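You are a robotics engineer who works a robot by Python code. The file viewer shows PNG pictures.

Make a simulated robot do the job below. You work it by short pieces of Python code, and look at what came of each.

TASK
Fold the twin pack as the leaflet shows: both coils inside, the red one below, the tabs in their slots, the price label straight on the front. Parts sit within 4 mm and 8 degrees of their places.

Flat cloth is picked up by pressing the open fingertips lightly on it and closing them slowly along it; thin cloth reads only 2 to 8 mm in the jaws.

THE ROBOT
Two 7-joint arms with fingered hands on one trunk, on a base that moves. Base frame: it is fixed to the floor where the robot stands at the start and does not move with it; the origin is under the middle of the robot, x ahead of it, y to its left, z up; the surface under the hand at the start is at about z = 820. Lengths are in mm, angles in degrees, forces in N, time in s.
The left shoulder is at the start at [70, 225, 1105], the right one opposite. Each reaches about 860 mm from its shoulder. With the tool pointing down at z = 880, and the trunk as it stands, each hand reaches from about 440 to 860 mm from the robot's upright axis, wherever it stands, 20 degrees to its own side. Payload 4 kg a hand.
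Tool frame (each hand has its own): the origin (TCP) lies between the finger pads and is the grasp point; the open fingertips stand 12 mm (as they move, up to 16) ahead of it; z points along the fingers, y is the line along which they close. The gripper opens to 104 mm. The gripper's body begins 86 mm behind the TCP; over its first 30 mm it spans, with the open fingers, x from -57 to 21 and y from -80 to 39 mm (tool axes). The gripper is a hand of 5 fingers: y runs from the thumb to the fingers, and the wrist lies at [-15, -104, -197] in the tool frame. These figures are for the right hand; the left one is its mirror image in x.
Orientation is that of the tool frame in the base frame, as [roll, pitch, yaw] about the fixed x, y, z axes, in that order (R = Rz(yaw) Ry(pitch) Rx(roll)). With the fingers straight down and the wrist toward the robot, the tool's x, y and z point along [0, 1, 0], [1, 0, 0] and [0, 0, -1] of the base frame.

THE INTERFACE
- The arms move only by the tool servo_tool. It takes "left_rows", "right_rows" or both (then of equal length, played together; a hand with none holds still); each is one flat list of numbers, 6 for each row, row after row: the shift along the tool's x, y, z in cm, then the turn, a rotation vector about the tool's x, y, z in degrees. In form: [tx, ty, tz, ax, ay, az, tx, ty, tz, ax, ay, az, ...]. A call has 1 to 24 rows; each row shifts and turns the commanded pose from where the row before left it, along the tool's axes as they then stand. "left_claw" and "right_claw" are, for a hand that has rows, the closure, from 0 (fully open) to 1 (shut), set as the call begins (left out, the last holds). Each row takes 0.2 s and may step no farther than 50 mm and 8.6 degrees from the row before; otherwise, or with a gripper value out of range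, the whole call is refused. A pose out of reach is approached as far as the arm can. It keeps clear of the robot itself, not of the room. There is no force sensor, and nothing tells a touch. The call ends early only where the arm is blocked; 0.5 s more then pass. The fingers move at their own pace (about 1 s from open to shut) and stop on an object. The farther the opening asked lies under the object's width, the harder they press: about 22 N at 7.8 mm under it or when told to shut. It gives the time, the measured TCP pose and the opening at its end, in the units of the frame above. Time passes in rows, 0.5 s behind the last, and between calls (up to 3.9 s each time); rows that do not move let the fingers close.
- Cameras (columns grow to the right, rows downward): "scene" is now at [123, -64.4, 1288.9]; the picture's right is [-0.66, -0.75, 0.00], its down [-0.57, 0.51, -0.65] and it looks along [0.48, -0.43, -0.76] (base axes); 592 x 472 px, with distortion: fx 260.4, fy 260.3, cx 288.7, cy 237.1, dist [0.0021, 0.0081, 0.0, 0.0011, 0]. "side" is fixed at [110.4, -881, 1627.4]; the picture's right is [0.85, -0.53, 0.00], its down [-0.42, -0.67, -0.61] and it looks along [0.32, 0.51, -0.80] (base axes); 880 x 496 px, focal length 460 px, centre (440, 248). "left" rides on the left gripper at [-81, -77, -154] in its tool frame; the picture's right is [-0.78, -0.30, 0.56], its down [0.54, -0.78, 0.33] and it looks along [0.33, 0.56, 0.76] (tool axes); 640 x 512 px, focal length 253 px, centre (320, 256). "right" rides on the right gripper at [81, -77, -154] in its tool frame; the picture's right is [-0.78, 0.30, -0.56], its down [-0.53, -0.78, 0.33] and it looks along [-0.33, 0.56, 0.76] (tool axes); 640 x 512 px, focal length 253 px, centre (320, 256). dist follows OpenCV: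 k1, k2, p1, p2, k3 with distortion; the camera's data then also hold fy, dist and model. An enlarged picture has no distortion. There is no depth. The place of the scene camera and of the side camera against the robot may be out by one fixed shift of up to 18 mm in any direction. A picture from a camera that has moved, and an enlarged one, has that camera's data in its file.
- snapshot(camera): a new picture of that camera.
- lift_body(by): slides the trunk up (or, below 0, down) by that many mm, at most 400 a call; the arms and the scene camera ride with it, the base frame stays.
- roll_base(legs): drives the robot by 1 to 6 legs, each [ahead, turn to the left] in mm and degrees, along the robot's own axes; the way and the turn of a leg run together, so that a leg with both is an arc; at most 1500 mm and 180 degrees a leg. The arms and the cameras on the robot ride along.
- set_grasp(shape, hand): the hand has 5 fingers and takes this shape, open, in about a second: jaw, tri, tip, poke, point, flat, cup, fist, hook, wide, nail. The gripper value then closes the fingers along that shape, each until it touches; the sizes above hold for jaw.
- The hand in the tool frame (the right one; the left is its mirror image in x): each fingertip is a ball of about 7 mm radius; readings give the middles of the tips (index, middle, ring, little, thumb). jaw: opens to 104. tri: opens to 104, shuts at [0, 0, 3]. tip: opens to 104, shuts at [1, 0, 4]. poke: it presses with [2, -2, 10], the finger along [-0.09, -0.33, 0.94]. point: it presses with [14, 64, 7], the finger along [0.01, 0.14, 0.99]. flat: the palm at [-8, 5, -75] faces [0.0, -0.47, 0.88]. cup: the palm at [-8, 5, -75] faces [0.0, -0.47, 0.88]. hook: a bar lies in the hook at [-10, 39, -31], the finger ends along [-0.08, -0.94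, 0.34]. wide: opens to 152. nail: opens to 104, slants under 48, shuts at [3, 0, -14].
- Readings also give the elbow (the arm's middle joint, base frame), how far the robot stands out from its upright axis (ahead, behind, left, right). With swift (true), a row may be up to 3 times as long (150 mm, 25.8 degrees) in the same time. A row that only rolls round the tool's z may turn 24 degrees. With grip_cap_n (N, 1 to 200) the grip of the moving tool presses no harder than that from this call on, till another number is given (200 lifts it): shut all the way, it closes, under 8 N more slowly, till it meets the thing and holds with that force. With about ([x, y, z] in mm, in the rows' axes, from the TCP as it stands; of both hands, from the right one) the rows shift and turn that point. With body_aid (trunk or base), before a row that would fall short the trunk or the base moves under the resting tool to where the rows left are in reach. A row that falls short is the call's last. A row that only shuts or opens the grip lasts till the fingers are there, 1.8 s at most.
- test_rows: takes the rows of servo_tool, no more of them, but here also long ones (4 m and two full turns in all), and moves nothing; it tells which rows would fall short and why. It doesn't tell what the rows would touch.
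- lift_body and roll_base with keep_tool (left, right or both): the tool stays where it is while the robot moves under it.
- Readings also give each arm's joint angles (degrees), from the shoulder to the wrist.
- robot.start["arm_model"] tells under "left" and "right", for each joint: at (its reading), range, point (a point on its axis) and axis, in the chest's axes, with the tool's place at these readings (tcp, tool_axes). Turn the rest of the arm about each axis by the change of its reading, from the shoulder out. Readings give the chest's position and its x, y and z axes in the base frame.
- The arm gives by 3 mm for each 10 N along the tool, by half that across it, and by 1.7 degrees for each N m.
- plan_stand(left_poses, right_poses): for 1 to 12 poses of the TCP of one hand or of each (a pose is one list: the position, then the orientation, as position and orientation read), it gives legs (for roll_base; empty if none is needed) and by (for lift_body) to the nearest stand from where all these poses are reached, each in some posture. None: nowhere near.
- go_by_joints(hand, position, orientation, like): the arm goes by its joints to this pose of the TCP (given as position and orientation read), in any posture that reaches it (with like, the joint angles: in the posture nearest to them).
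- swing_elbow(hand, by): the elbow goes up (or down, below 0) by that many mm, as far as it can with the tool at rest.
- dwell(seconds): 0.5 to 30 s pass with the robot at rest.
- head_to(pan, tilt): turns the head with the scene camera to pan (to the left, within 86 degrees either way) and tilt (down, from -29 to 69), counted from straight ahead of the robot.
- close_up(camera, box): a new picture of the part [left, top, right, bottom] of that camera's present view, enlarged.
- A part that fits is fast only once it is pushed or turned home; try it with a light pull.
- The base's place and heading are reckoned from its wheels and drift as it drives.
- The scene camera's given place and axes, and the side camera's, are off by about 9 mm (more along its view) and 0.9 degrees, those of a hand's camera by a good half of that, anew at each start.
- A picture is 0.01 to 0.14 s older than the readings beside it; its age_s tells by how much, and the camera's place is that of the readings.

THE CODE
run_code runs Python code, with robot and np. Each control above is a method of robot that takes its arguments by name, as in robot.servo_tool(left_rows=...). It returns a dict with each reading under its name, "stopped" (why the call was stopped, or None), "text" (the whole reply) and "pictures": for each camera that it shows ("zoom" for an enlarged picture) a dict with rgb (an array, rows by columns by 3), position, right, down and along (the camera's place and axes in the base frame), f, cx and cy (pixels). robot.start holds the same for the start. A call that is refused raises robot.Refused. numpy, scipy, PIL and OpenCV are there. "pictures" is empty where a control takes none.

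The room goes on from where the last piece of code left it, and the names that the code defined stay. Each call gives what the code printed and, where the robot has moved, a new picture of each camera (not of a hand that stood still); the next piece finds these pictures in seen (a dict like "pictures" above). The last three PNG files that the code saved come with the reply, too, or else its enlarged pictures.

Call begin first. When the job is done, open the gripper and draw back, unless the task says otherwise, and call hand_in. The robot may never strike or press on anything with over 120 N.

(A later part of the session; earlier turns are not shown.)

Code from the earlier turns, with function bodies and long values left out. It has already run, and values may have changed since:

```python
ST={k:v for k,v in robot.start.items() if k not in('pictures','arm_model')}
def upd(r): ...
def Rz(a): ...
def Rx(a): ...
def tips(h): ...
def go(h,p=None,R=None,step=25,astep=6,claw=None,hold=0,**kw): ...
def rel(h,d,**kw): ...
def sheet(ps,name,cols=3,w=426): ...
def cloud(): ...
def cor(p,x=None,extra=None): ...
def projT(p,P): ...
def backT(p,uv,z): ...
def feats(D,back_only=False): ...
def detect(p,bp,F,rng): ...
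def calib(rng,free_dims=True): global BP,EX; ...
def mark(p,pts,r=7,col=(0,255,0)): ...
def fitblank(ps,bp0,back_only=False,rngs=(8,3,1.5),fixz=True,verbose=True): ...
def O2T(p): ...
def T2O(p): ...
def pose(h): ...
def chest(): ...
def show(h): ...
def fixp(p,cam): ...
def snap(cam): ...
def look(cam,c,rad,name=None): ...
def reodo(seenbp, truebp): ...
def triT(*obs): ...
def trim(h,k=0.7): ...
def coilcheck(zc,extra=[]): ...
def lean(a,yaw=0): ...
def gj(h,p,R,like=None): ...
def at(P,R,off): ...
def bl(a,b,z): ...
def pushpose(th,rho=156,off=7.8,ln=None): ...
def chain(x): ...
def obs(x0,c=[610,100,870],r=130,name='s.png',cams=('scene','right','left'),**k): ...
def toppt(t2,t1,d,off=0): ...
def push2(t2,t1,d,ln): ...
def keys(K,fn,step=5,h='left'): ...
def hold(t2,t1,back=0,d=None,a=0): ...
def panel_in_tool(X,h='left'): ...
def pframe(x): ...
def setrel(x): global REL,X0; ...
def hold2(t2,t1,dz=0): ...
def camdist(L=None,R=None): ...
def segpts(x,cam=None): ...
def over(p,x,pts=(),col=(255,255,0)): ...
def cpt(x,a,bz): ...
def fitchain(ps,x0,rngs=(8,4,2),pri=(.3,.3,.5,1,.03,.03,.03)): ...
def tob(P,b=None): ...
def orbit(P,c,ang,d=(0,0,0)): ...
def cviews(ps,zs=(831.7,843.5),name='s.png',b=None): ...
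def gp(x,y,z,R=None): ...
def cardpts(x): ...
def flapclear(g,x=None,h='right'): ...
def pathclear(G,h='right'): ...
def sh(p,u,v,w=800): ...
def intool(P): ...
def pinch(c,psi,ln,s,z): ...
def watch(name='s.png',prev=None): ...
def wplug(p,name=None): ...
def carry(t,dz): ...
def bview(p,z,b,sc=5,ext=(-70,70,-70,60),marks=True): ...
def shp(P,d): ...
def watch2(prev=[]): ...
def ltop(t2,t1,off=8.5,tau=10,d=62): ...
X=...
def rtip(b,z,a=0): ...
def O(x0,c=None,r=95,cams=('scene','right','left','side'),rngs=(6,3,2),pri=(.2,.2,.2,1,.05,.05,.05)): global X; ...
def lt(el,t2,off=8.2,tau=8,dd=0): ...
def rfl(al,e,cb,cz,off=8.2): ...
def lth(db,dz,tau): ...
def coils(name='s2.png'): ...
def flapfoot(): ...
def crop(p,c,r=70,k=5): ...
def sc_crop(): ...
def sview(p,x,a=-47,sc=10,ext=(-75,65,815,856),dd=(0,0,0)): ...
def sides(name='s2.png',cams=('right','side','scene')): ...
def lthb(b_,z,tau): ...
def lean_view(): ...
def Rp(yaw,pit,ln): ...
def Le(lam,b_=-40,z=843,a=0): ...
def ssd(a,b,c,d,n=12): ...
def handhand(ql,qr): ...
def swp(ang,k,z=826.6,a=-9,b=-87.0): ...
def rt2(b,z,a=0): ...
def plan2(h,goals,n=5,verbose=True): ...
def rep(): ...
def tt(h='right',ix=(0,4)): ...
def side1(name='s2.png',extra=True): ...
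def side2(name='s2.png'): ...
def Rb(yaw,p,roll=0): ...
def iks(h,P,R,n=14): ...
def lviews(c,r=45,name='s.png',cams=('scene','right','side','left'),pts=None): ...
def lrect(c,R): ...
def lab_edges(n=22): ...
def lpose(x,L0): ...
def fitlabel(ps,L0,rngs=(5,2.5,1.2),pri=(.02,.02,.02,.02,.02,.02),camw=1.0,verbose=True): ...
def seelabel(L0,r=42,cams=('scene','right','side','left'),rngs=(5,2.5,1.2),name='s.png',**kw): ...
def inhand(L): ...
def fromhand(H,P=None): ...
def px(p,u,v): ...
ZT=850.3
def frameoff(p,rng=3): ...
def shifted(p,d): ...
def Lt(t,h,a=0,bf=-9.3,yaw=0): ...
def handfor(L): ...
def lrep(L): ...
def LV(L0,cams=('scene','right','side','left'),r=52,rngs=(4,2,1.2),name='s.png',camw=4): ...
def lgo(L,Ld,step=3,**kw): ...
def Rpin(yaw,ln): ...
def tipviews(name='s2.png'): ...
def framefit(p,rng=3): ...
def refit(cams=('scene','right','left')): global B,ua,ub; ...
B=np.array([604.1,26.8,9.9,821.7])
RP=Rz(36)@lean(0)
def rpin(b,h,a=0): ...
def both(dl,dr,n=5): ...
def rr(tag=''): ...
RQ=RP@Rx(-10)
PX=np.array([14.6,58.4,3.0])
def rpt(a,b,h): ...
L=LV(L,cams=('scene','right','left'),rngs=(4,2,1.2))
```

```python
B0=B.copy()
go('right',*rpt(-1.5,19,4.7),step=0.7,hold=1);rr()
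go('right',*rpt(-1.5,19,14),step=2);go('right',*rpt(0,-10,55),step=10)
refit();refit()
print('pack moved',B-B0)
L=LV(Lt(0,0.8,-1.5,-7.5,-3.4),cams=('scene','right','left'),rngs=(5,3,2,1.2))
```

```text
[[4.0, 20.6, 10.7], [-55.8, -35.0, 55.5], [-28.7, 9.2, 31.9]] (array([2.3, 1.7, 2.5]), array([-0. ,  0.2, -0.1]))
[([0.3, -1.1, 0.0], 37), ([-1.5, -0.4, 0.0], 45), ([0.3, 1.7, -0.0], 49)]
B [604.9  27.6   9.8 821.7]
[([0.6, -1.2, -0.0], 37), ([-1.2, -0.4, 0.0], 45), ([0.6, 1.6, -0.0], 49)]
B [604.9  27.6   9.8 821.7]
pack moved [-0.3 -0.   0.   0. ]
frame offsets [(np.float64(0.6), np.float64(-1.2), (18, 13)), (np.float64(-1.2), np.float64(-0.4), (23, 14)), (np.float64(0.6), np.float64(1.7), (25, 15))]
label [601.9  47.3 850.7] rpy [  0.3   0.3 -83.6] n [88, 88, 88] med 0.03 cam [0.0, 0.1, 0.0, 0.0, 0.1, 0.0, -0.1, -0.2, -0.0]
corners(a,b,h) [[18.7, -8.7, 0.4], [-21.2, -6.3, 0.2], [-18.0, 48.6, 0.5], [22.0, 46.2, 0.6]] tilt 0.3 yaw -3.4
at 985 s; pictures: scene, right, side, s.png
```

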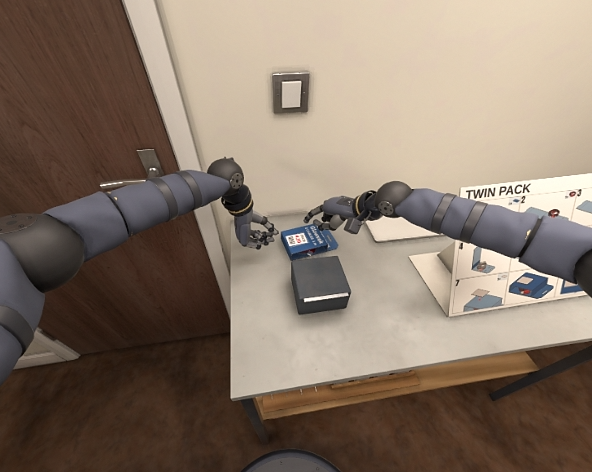

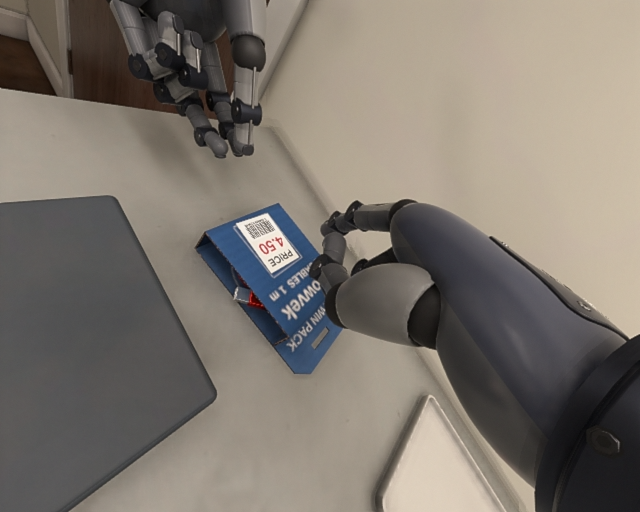

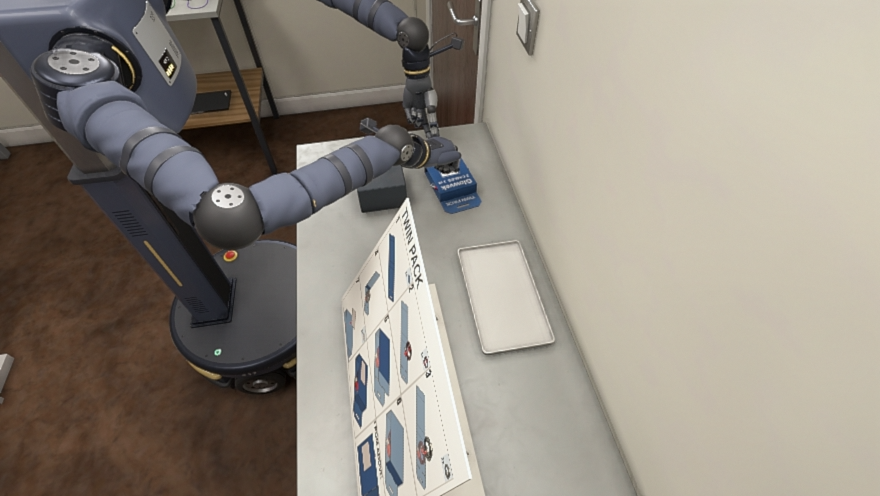

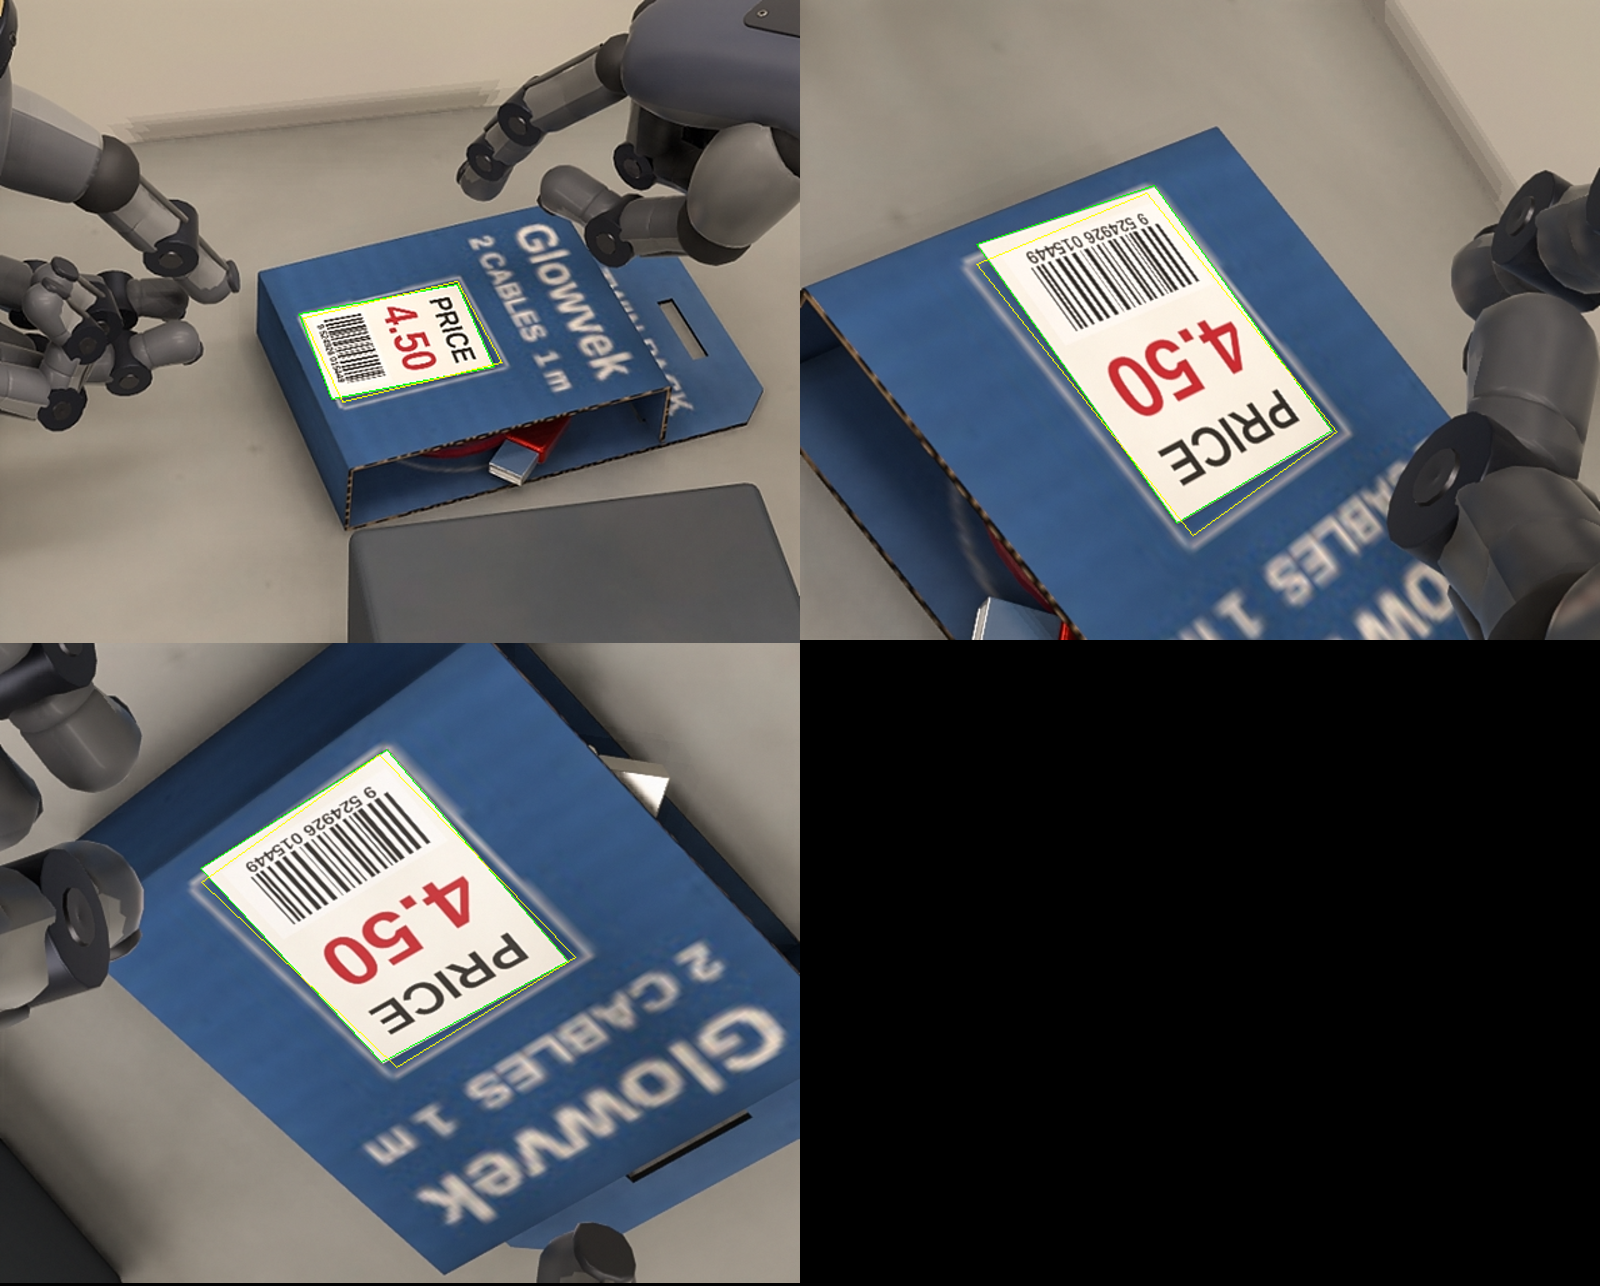

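```python
rr('free');print(ST['right_fingertips'])
B0=B.copy()
go('right',*rpt(-2,22,25),step=10)
go('right',*rpt(-2,22,11),step=3,hold=1);rr()
go('right',*rpt(-2,22,4.5),step=1.3,hold=1);rr()
d=-RP[:,0]
for i in range(3):
    rel('right',2*d,step=0.7,hold=1);rr(i)
    refit(('scene','left'))
    L=LV(L,cams=('scene','right','left'),rngs=(4,2,1.2))
    c=tob(L[0],B);print('label centre',c.round(1))
    if abs(c[1]-20)>1.2: break
tipviews()
```

```text
free [[2.7, -9.1, 60.0], [-57.1, -64.7, 104.8], [-30.1, -20.5, 81.2]] (array([-0.7,  0.5,  1.5]), array([-0. ,  0.2, -0.1]))
[[13.7, 61.8, -0.2], [-9.9, -7.6, -57.7], [-24.3, -10.1, -62.0], [-36.7, -9.9, -67.3], [17.9, 31.5, -26.9]]
 [[1.6, 24.0, 16.0], [-58.2, -31.7, 60.8], [-31.1, 12.6, 37.2]] (array([0.3, 1.7, 1.5]), array([-0. ,  0.2, -0.1]))
 [[2.4, 23.9, 10.1], [-57.5, -31.7, 54.8], [-30.4, 12.5, 31.2]] (array([1.1, 1.8, 2. ]), array([ 0. ,  0.1, -0.1]))
0 [[2.4, 23.0, 9.5], [-57.4, -32.6, 54.3], [-30.3, 11.6, 30.7]] (array([0.1, 2.5, 1.5]), array([-0. ,  0.2, -0.1]))
[([0.4, -1.3, -0.0], 21), ([0.6, 1.5, -0.0], 44)]
B [605.3  27.8   9.8 821.7]
frame offsets [(np.float64(0.1), np.float64(-1.4), (12, 4)), (np.float64(-2.1), np.float64(1.3), (14, 7)), (np.float64(0.1), np.float64(1.4), (25, 11))]
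label [602.3  47.6 850.8] rpy [  0.5   0.4 -83.5] n [56, 54, 69] med 0.02 cam [-0.0, 0.2, 0.1, 0.1, -0.0, -0.0, -0.0, -0.1, -0.1]
corners(a,b,h) [[18.7, -8.6, 0.5], [-21.2, -6.3, 0.1], [-18.0, 48.6, 0.5], [21.9, 46.3, 0.8]] tilt 0.4 yaw -3.3
label centre [  0.4  20.  850.8]
1 [[2.8, 19.9, 8.4], [-57.0, -35.7, 53.1], [-29.9, 8.5, 29.5]] (array([0.2, 1.4, 0.3]), array([ 0. ,  0.3, -0.2]))
[([-0.1, -1.4, -0.2], 18), ([0.1, 1.4, 0.1], 42)]
B [605.3  27.8   9.8 821.7]
frame offsets [(np.float64(0.2), np.float64(-1.5), (11, 4)), (np.float64(-0.7), np.float64(0.3), (14, 8)), (np.float64(0.1), np.float64(1.4), (24, 11))]
label [602.2  47.6 850.8] rpy [  0.5   0.4 -83.6] n [55, 52, 68] med 0.02 cam [-0.0, 0.2, 0.1, 0.1, -0.1, 0.0, -0.0, -0.1, -0.1]
corners(a,b,h) [[18.7, -8.6, 0.5], [-21.2, -6.2, 0.2], [-18.0, 48.7, 0.5], [21.9, 46.3, 0.8]] tilt 0.4 yaw -3.3
label centre [  0.3  20.  850.8]
2 [[3.0, 18.4, 10.7], [-56.8, -37.3, 55.5], [-29.7, 7.0, 31.9]] (array([-0.5,  1.5,  2.7]), array([-0. ,  0.2, -0.1]))
[([-0.2, -1.4, -0.1], 17), ([0.1, 1.3, 0.1], 40)]
B [605.3  27.7   9.8 821.7]
frame offsets [(np.float64(0.1), np.float64(-1.4), (12, 3)), (np.float64(-0.4), np.float64(0.1), (13, 6)), (np.float64(0.2), np.float64(1.4), (24, 9))]
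label [601.9  47.6 851.2] rpy [  0.5   0.5 -83.6] n [56, 49, 67] med 0.04 cam [-0.0, 0.1, 0.0, -0.3, 0.0, 0.2, 0.3, -0.2, -0.3]
corners(a,b,h) [[18.4, -8.4, 0.8], [-21.5, -6.1, 0.5], [-18.3, 48.8, 0.9], [21.6, 46.5, 1.3]] tilt 0.5 yaw -3.4
label centre [  0.   20.2 851.2]
at 992 s; pictures: scene, right, side, s.png, s2.png
```

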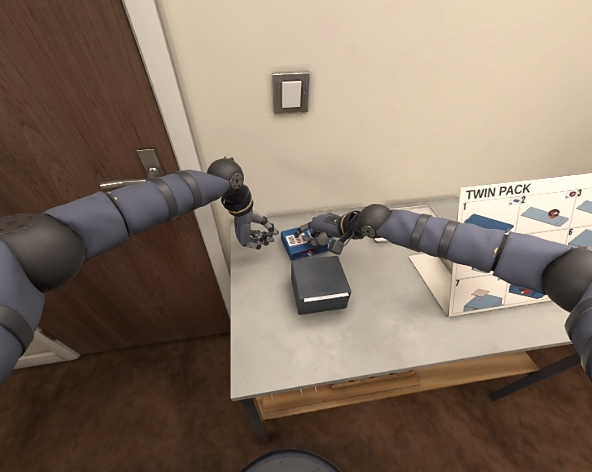

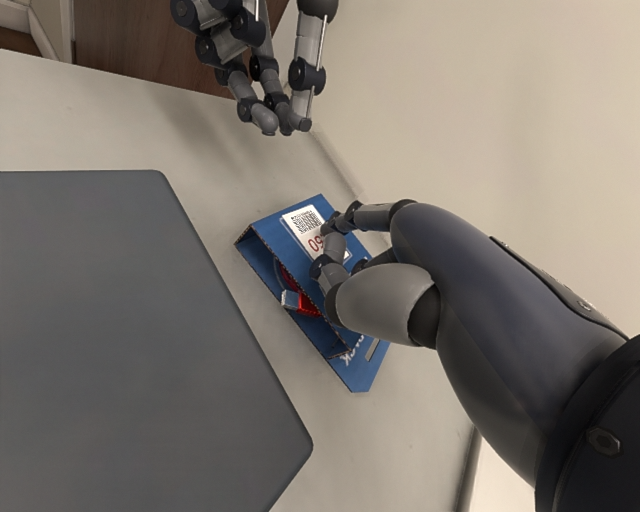

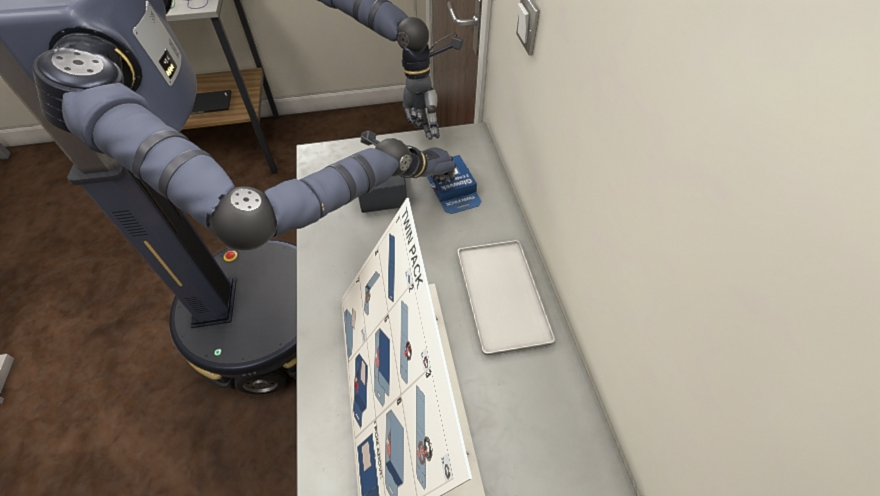

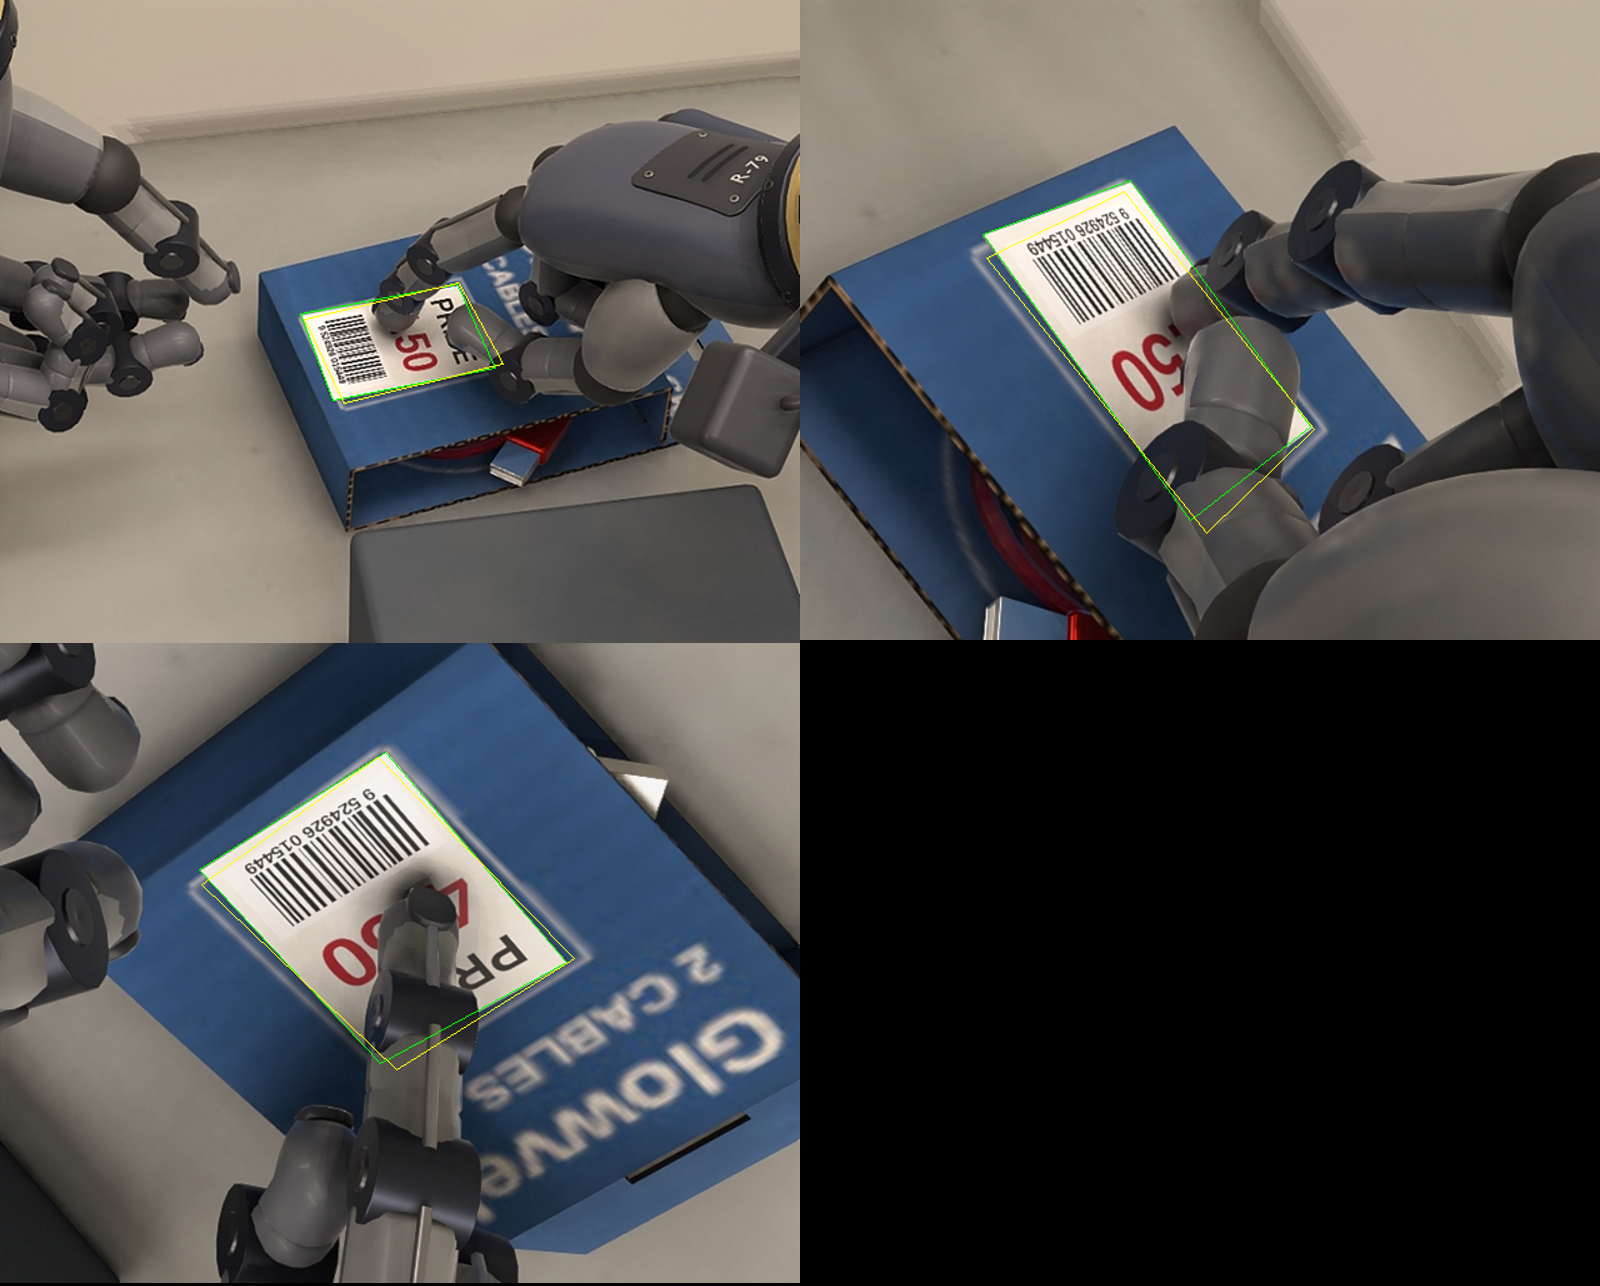

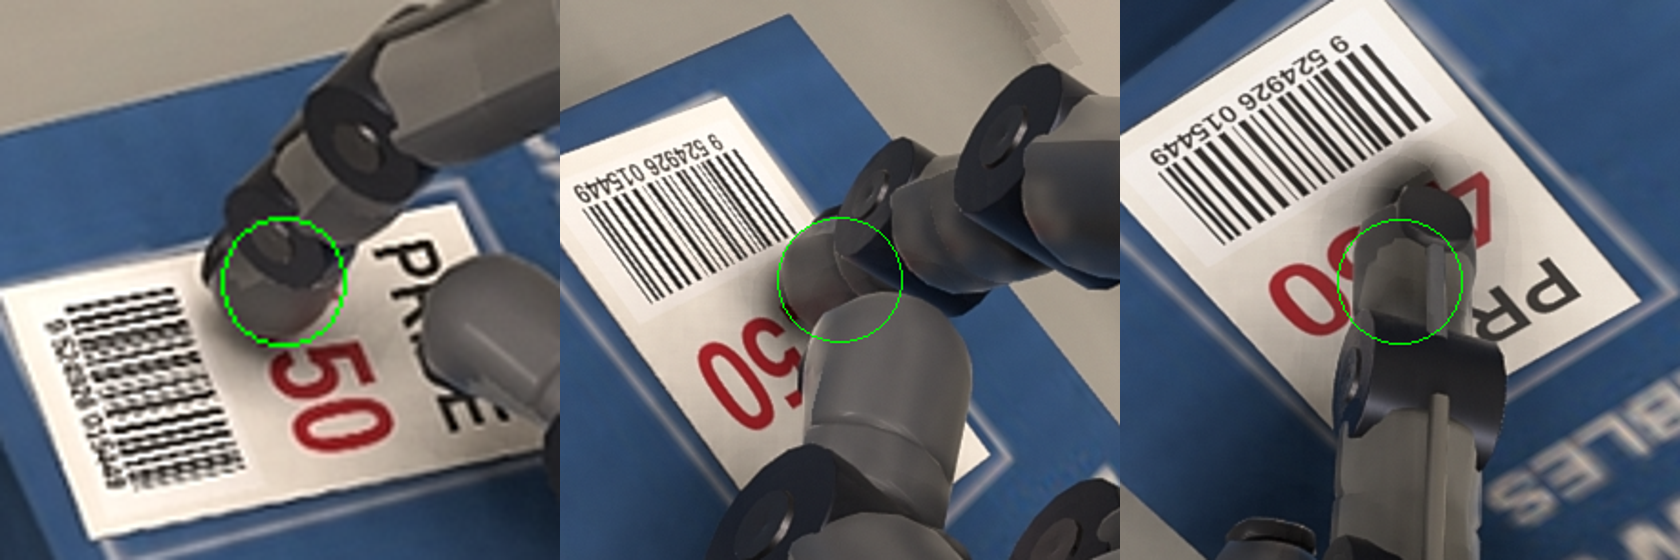

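```python
print(ST['right_fingertips'][0])
PX=np.array(ST['right_fingertips'][0],float)
go('right',*rpt(-2,24,12),step=3,hold=1);rr()
go('right',*rpt(-2,24,4.5),step=1.3,hold=1);rr()
for i in range(4):
    rel('right',2*d,step=0.7,hold=1);rr(i);print(ST['right_fingertips'][0])
    refit(('scene','left'))
    L=LV(L,cams=('scene','right','left'),rngs=(4,2,1.2))
    c=tob(L[0],B);print('label centre',c.round(1))
    if abs(c[1]-20)>1.2 or np.linalg.norm(B[:2]-B0[:2])>2.2: break
tipviews()
```

```text
[13.7, 61.8, -0.2]
 [[-0.9, 25.7, 13.7], [-60.7, -29.9, 58.5], [-33.7, 14.3, 34.9]] (array([0.6, 1.9, 1.9]), array([-0. ,  0.2, -0.1]))
 [[0.4, 27.1, 7.2], [-60.7, -30.1, 50.9], [-33.5, 14.3, 27.4]] (array([0.8, 2. , 1.8]), array([ 0.2,  0.1, -0.1]))
0 [[0.9, 24.1, 7.6], [-60.2, -33.1, 51.3], [-33.1, 11.3, 27.8]] (array([0.6, 0.8, 2.2]), array([ 0.2,  0.1, -0.1]))
[14.4, 63.6, -0.7]
[([-0.0, -1.3, -0.2], 22), ([0.2, 1.5, 0.1], 45)]
B [605.4  27.8   9.7 821.7]
frame offsets [(np.float64(-0.1), np.float64(-1.3), (10, 7)), (np.float64(0.8), np.float64(-0.6), (16, 9)), (np.float64(0.1), np.float64(1.4), (22, 14))]
label [601.6  47.7 851.5] rpy [  0.6   0.4 -83.6] n [56, 60, 70] med 0.04 cam [-0.0, 0.1, 0.1, -0.7, -0.0, 0.5, 0.7, -0.1, -0.6]
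corners(a,b,h) [[18.1, -8.4, 1.3], [-21.9, -6.1, 0.9], [-18.7, 48.8, 1.2], [21.2, 46.5, 1.6]] tilt 0.4 yaw -3.3
label centre [ -0.3  20.2 851.5]
1 [[1.6, 23.2, 7.3], [-59.6, -34.3, 50.4], [-32.5, 10.2, 27.3]] (array([0.5, 1.7, 1.5]), array([ 0.5, -0.1, -0. ]))
[14.4, 63.6, -0.7]
[([-0.1, -1.5, 0.2], 21), ([0.1, 1.3, 0.1], 44)]
B [605.5  27.7   9.9 821.7]
frame offsets [(np.float64(0.1), np.float64(-1.4), (11, 6)), (np.float64(-1.3), np.float64(0.7), (16, 9)), (np.float64(0.1), np.float64(1.4), (23, 14))]
label [602.1  47.5 851. ] rpy [  0.5   0.3 -83.6] n [55, 58, 71] med 0.04 cam [-0.0, 0.2, 0.1, -0.2, -0.1, 0.1, 0.2, -0.1, -0.3]
corners(a,b,h) [[18.4, -8.6, 0.8], [-21.5, -6.1, 0.4], [-18.2, 48.8, 0.7], [21.7, 46.3, 1.1]] tilt 0.3 yaw -3.5
label centre [  0.1  20.1 851. ]
2 [[2.4, 19.3, 7.1], [-57.3, -37.4, 51.8], [-30.2, 7.1, 28.6]] (array([2.1, 0.5, 2.8]), array([ 0.4,  0.1, -0. ]))
[14.4, 61.8, 0.4]
[([0.8, -2.5, -0.5], 20), ([1.0, 0.2, -0.4], 43)]
B [606.4  26.7   9.4 821.7]
frame offsets [(np.float64(-0.0), np.float64(-1.4), (10, 6)), (np.float64(-0.1), np.float64(-0.5), (15, 9)), (np.float64(0.1), np.float64(1.4), (24, 11))]
label [602.9  46.6 851.3] rpy [  0.5   0.4 -84.1] n [57, 56, 69] med 0.04 cam [-0.0, 0.1, 0.1, -0.5, -0.0, 0.4, 0.5, -0.1, -0.5]
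corners(a,b,h) [[18.1, -8.5, 1.0], [-21.8, -6.0, 0.6], [-18.4, 48.9, 1.0], [21.5, 46.4, 1.4]] tilt 0.4 yaw -3.5
label centre [ -0.1  20.2 851.3]
3 [[1.4, 19.7, 5.1], [-58.1, -37.3, 49.8], [-31.2, 7.3, 26.6]] (array([0.9, 1.3, 0.8]), array([ 0.3, -0.1, -0.1]))
[14.4, 61.8, 0.4]
[([-0.1, -1.3, -0.1], 19), ([0.1, 1.3, -0.0], 41)]
B [606.3  26.7   9.3 821.7]
frame offsets [(np.float64(-0.0), np.float64(-1.4), (10, 5)), (np.float64(-1.9), np.float64(-0.2), (15, 8)), (np.float64(0.1), np.float64(1.4), (25, 10))]
label [603.5  46.5 850.7] rpy [  0.4   0.4 -84.1] n [57, 56, 69] med 0.03 cam [-0.0, 0.2, 0.1, 0.1, 0.0, -0.1, -0.1, -0.2, -0.1]
corners(a,b,h) [[18.7, -8.7, 0.3], [-21.2, -6.3, 0.1], [-17.9, 48.6, 0.4], [22.0, 46.2, 0.7]] tilt 0.4 yaw -3.5
label centre [  0.4  20.  850.7]
at 999 s; pictures: scene, right, side, s.png, s2.png
```

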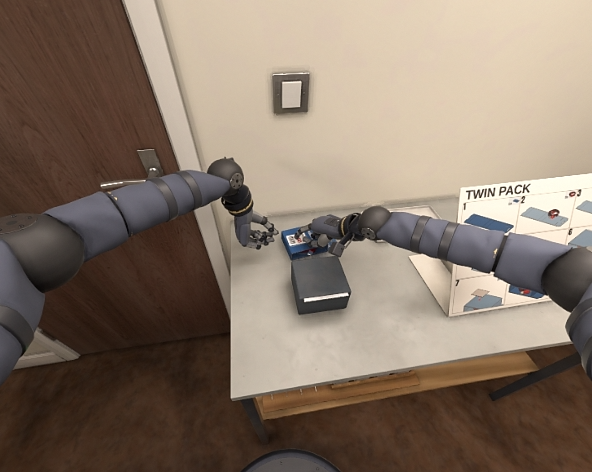

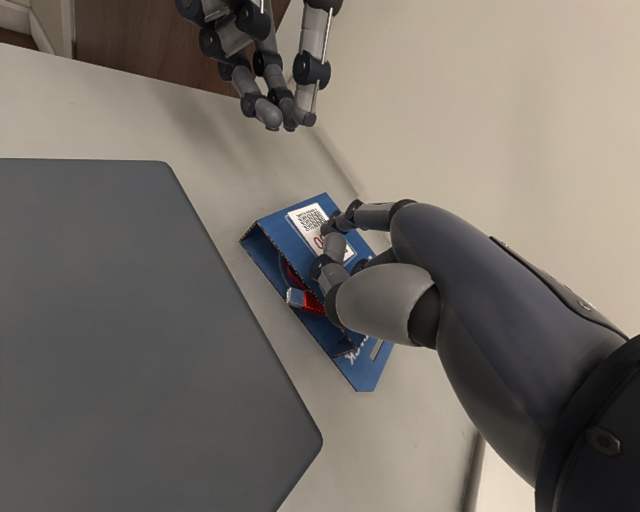

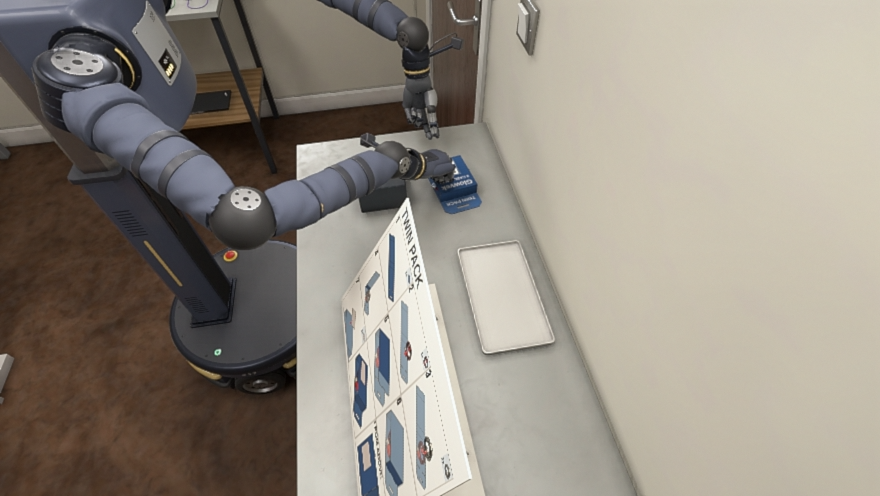

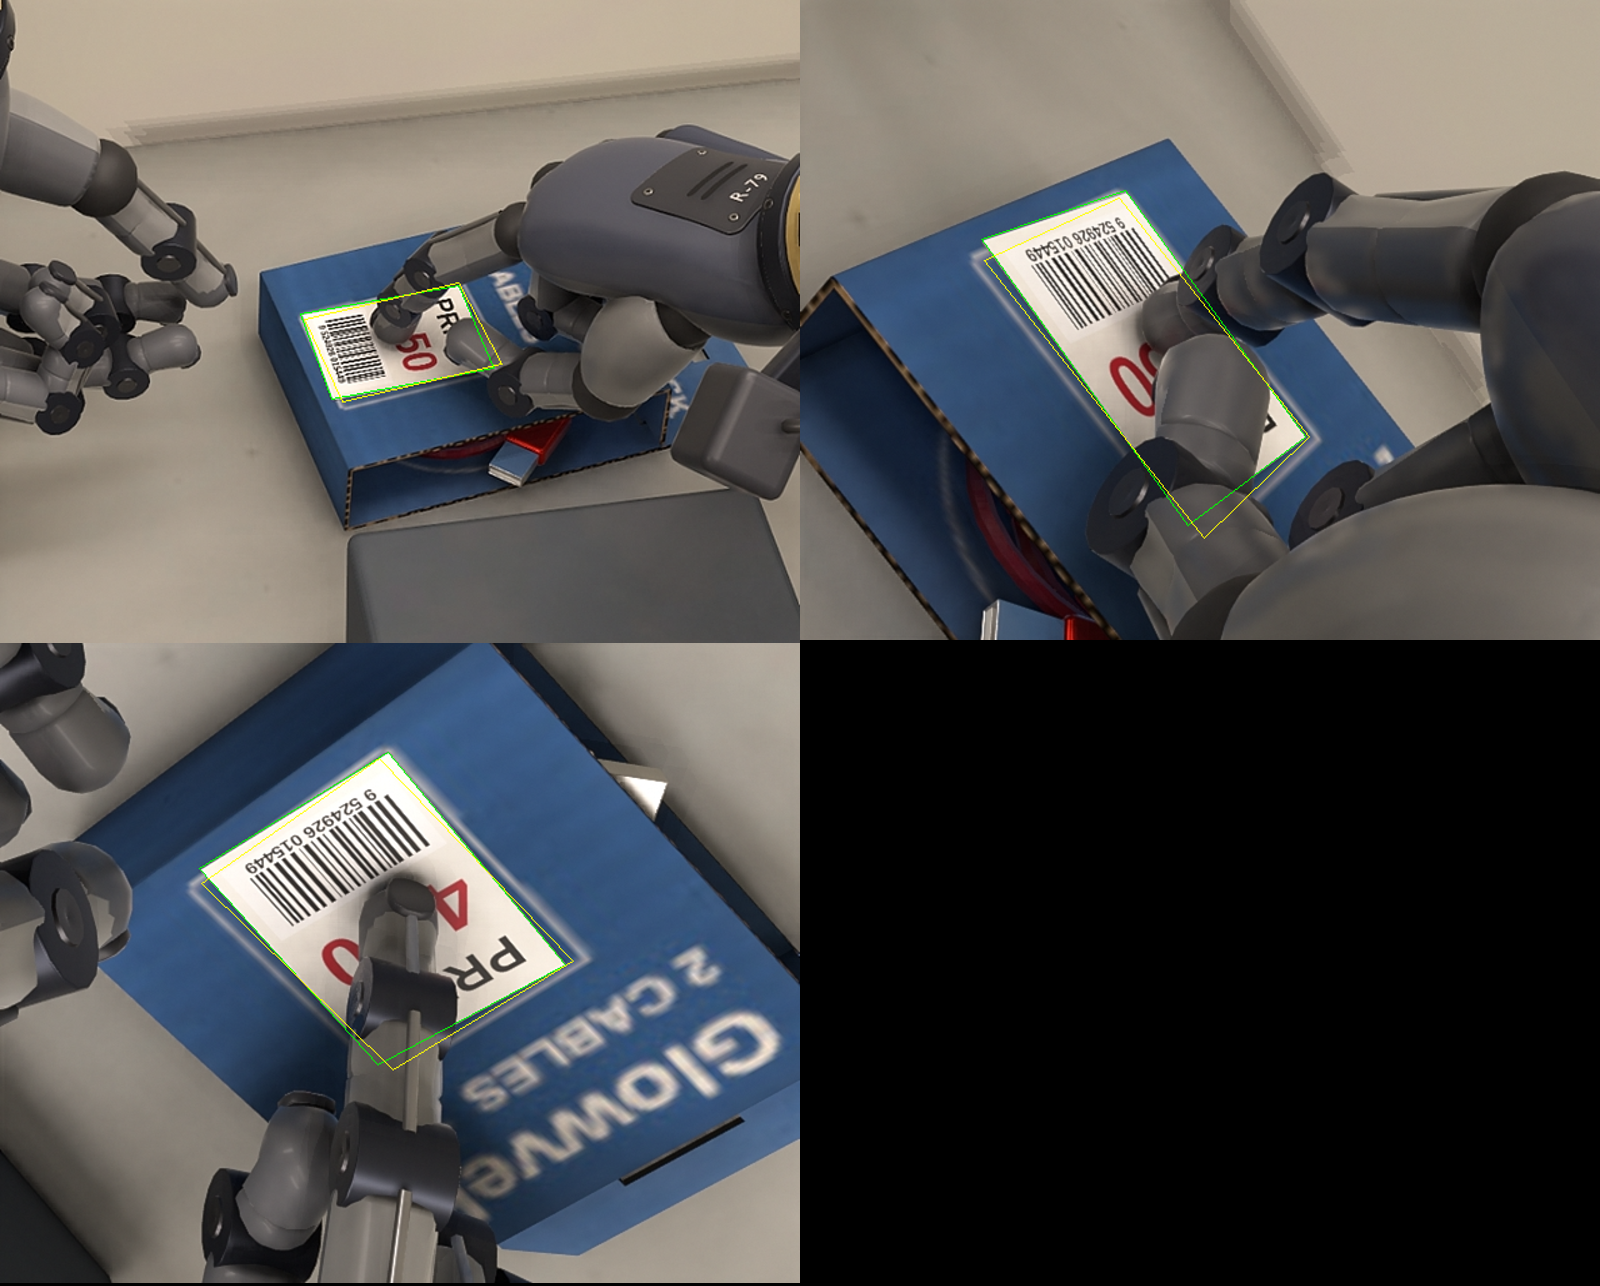

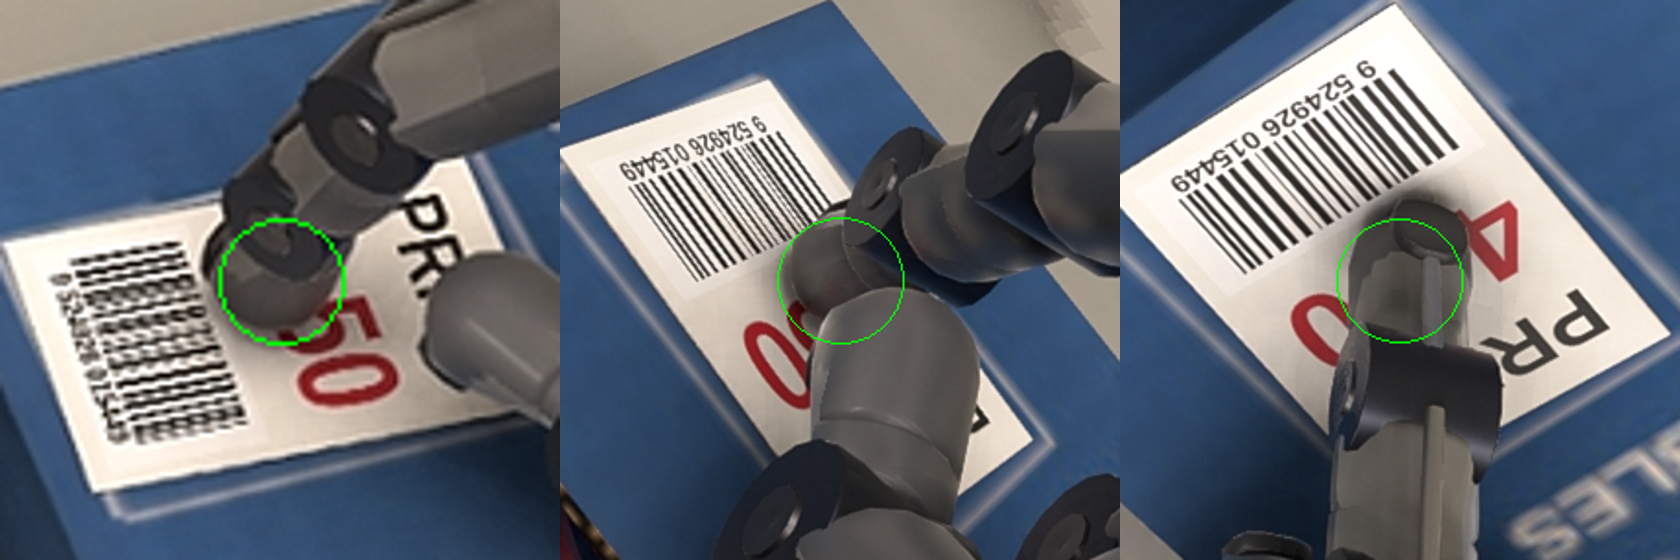

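```python
rel('right',[0,0,15],step=3)
rel('right',[0,0,45],step=12)
g=[((530,-75,945),Rz(18)@lean(0)),((470,-122,925),lean(-5))]
print(plan2('right',g))
```

```text
[ 77.  55. -83.  99.  64. -55.  31.] e 0.0 elb [ 196. -318. 1159.] {'leaflet': (85, 'fore'), 'disp': (87, 'palm'), 'table': (142, 'palm'), 'wall': (171, 'palm'), 'stand': (238, 'palm'), 'hh': (139, 'wrist', 'palm')}
[ 71.  67. -82. 112.  52. -56.  56.] e 0.0 elb [ 132. -356. 1158.] {'leaflet': (76, 'wrist'), 'disp': (112, 'palm'), 'table': (153, 'palm'), 'wall': (203, 'palm'), 'stand': (186, 'palm'), 'hh': (182, 'wrist', 'cam')}
{'leaflet': (76, 'wrist'), 'disp': (87, 'palm'), 'table': (142, 'palm'), 'wall': (171, 'palm'), 'stand': (186, 'palm'), 'hh': (139, 'wrist', 'palm')}
at 1001 s; pictures: scene, right, side
```

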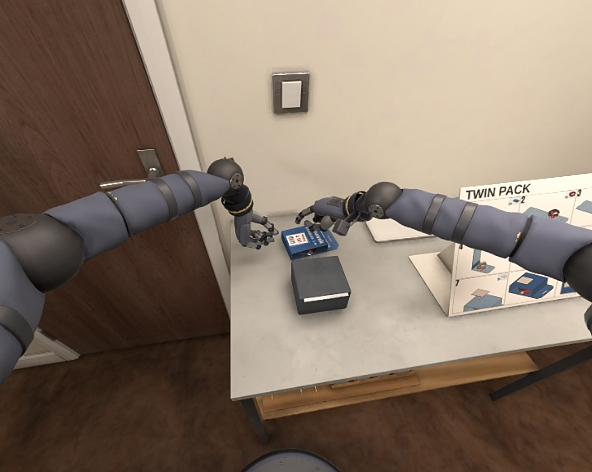

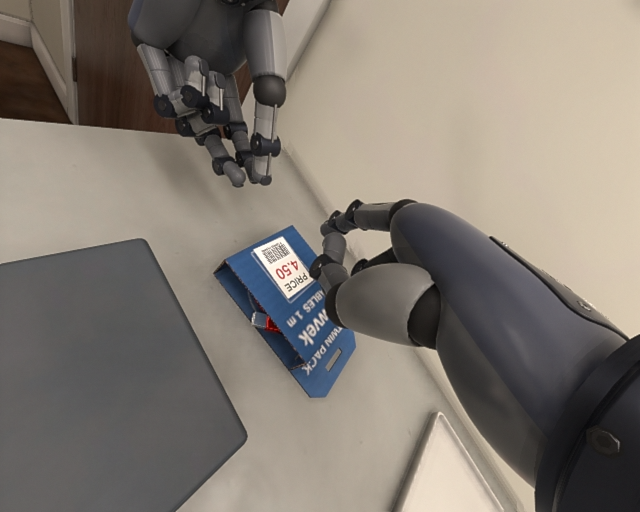

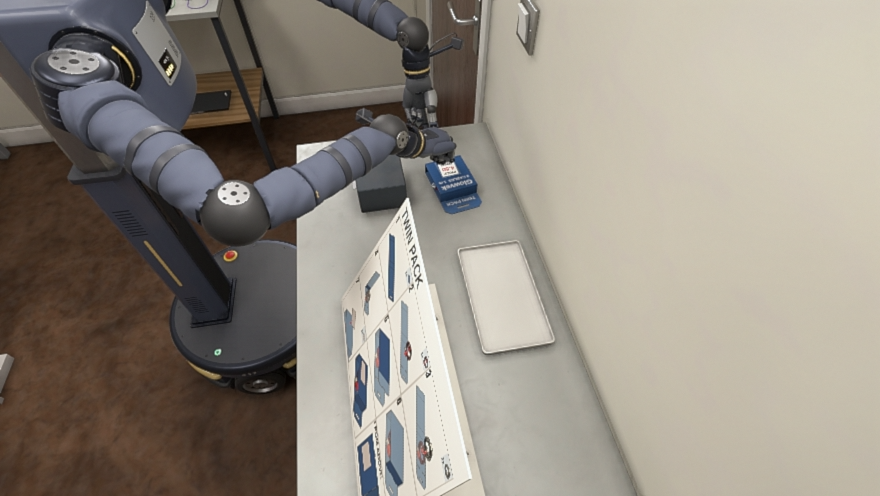

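```python
for p,R in g: go('right',p,R,step=15,astep=4)
X0=np.array(X,float);X0[0:3]=B[:3];X0[4:7]=[92,88,89]
O(X0);print(X)
sides()
ims=[bview(look('left',bl(0,0,840),70),ZT,B,ext=(-70,70,-110,60),marks=False), bview(look('scene',bl(0,-10,840),85),ZT,B,ext=(-70,70,-110,60),marks=False)]
sheet(ims,'s3.png',2,850)
```

```text
chain [605.5, 26.9, 9.4, -0.1, 94.7, 85.6, 87.6, 0.3] n [118, 106, 70, 84] rms 0.66 cam [0.3, -0.7, 0.3, 0.1, -0.5, -0.2, 0.4, 1.6, -1.3, -0.1, -0.0, -0.1]
c1 [ 50.9 849.4] c3 [-59.1 849.1] tab [-60.2 819.5] R [ -91.6 -119.6  927.5] L [  0.7  97.2 891.5] [ -9.7  86.  906.9]
[605.5  26.9   9.4  -0.1  94.7  85.6  87.6   0.3]
at 1005 s; pictures: scene, right, side, s.png, s2.png, s3.png
```

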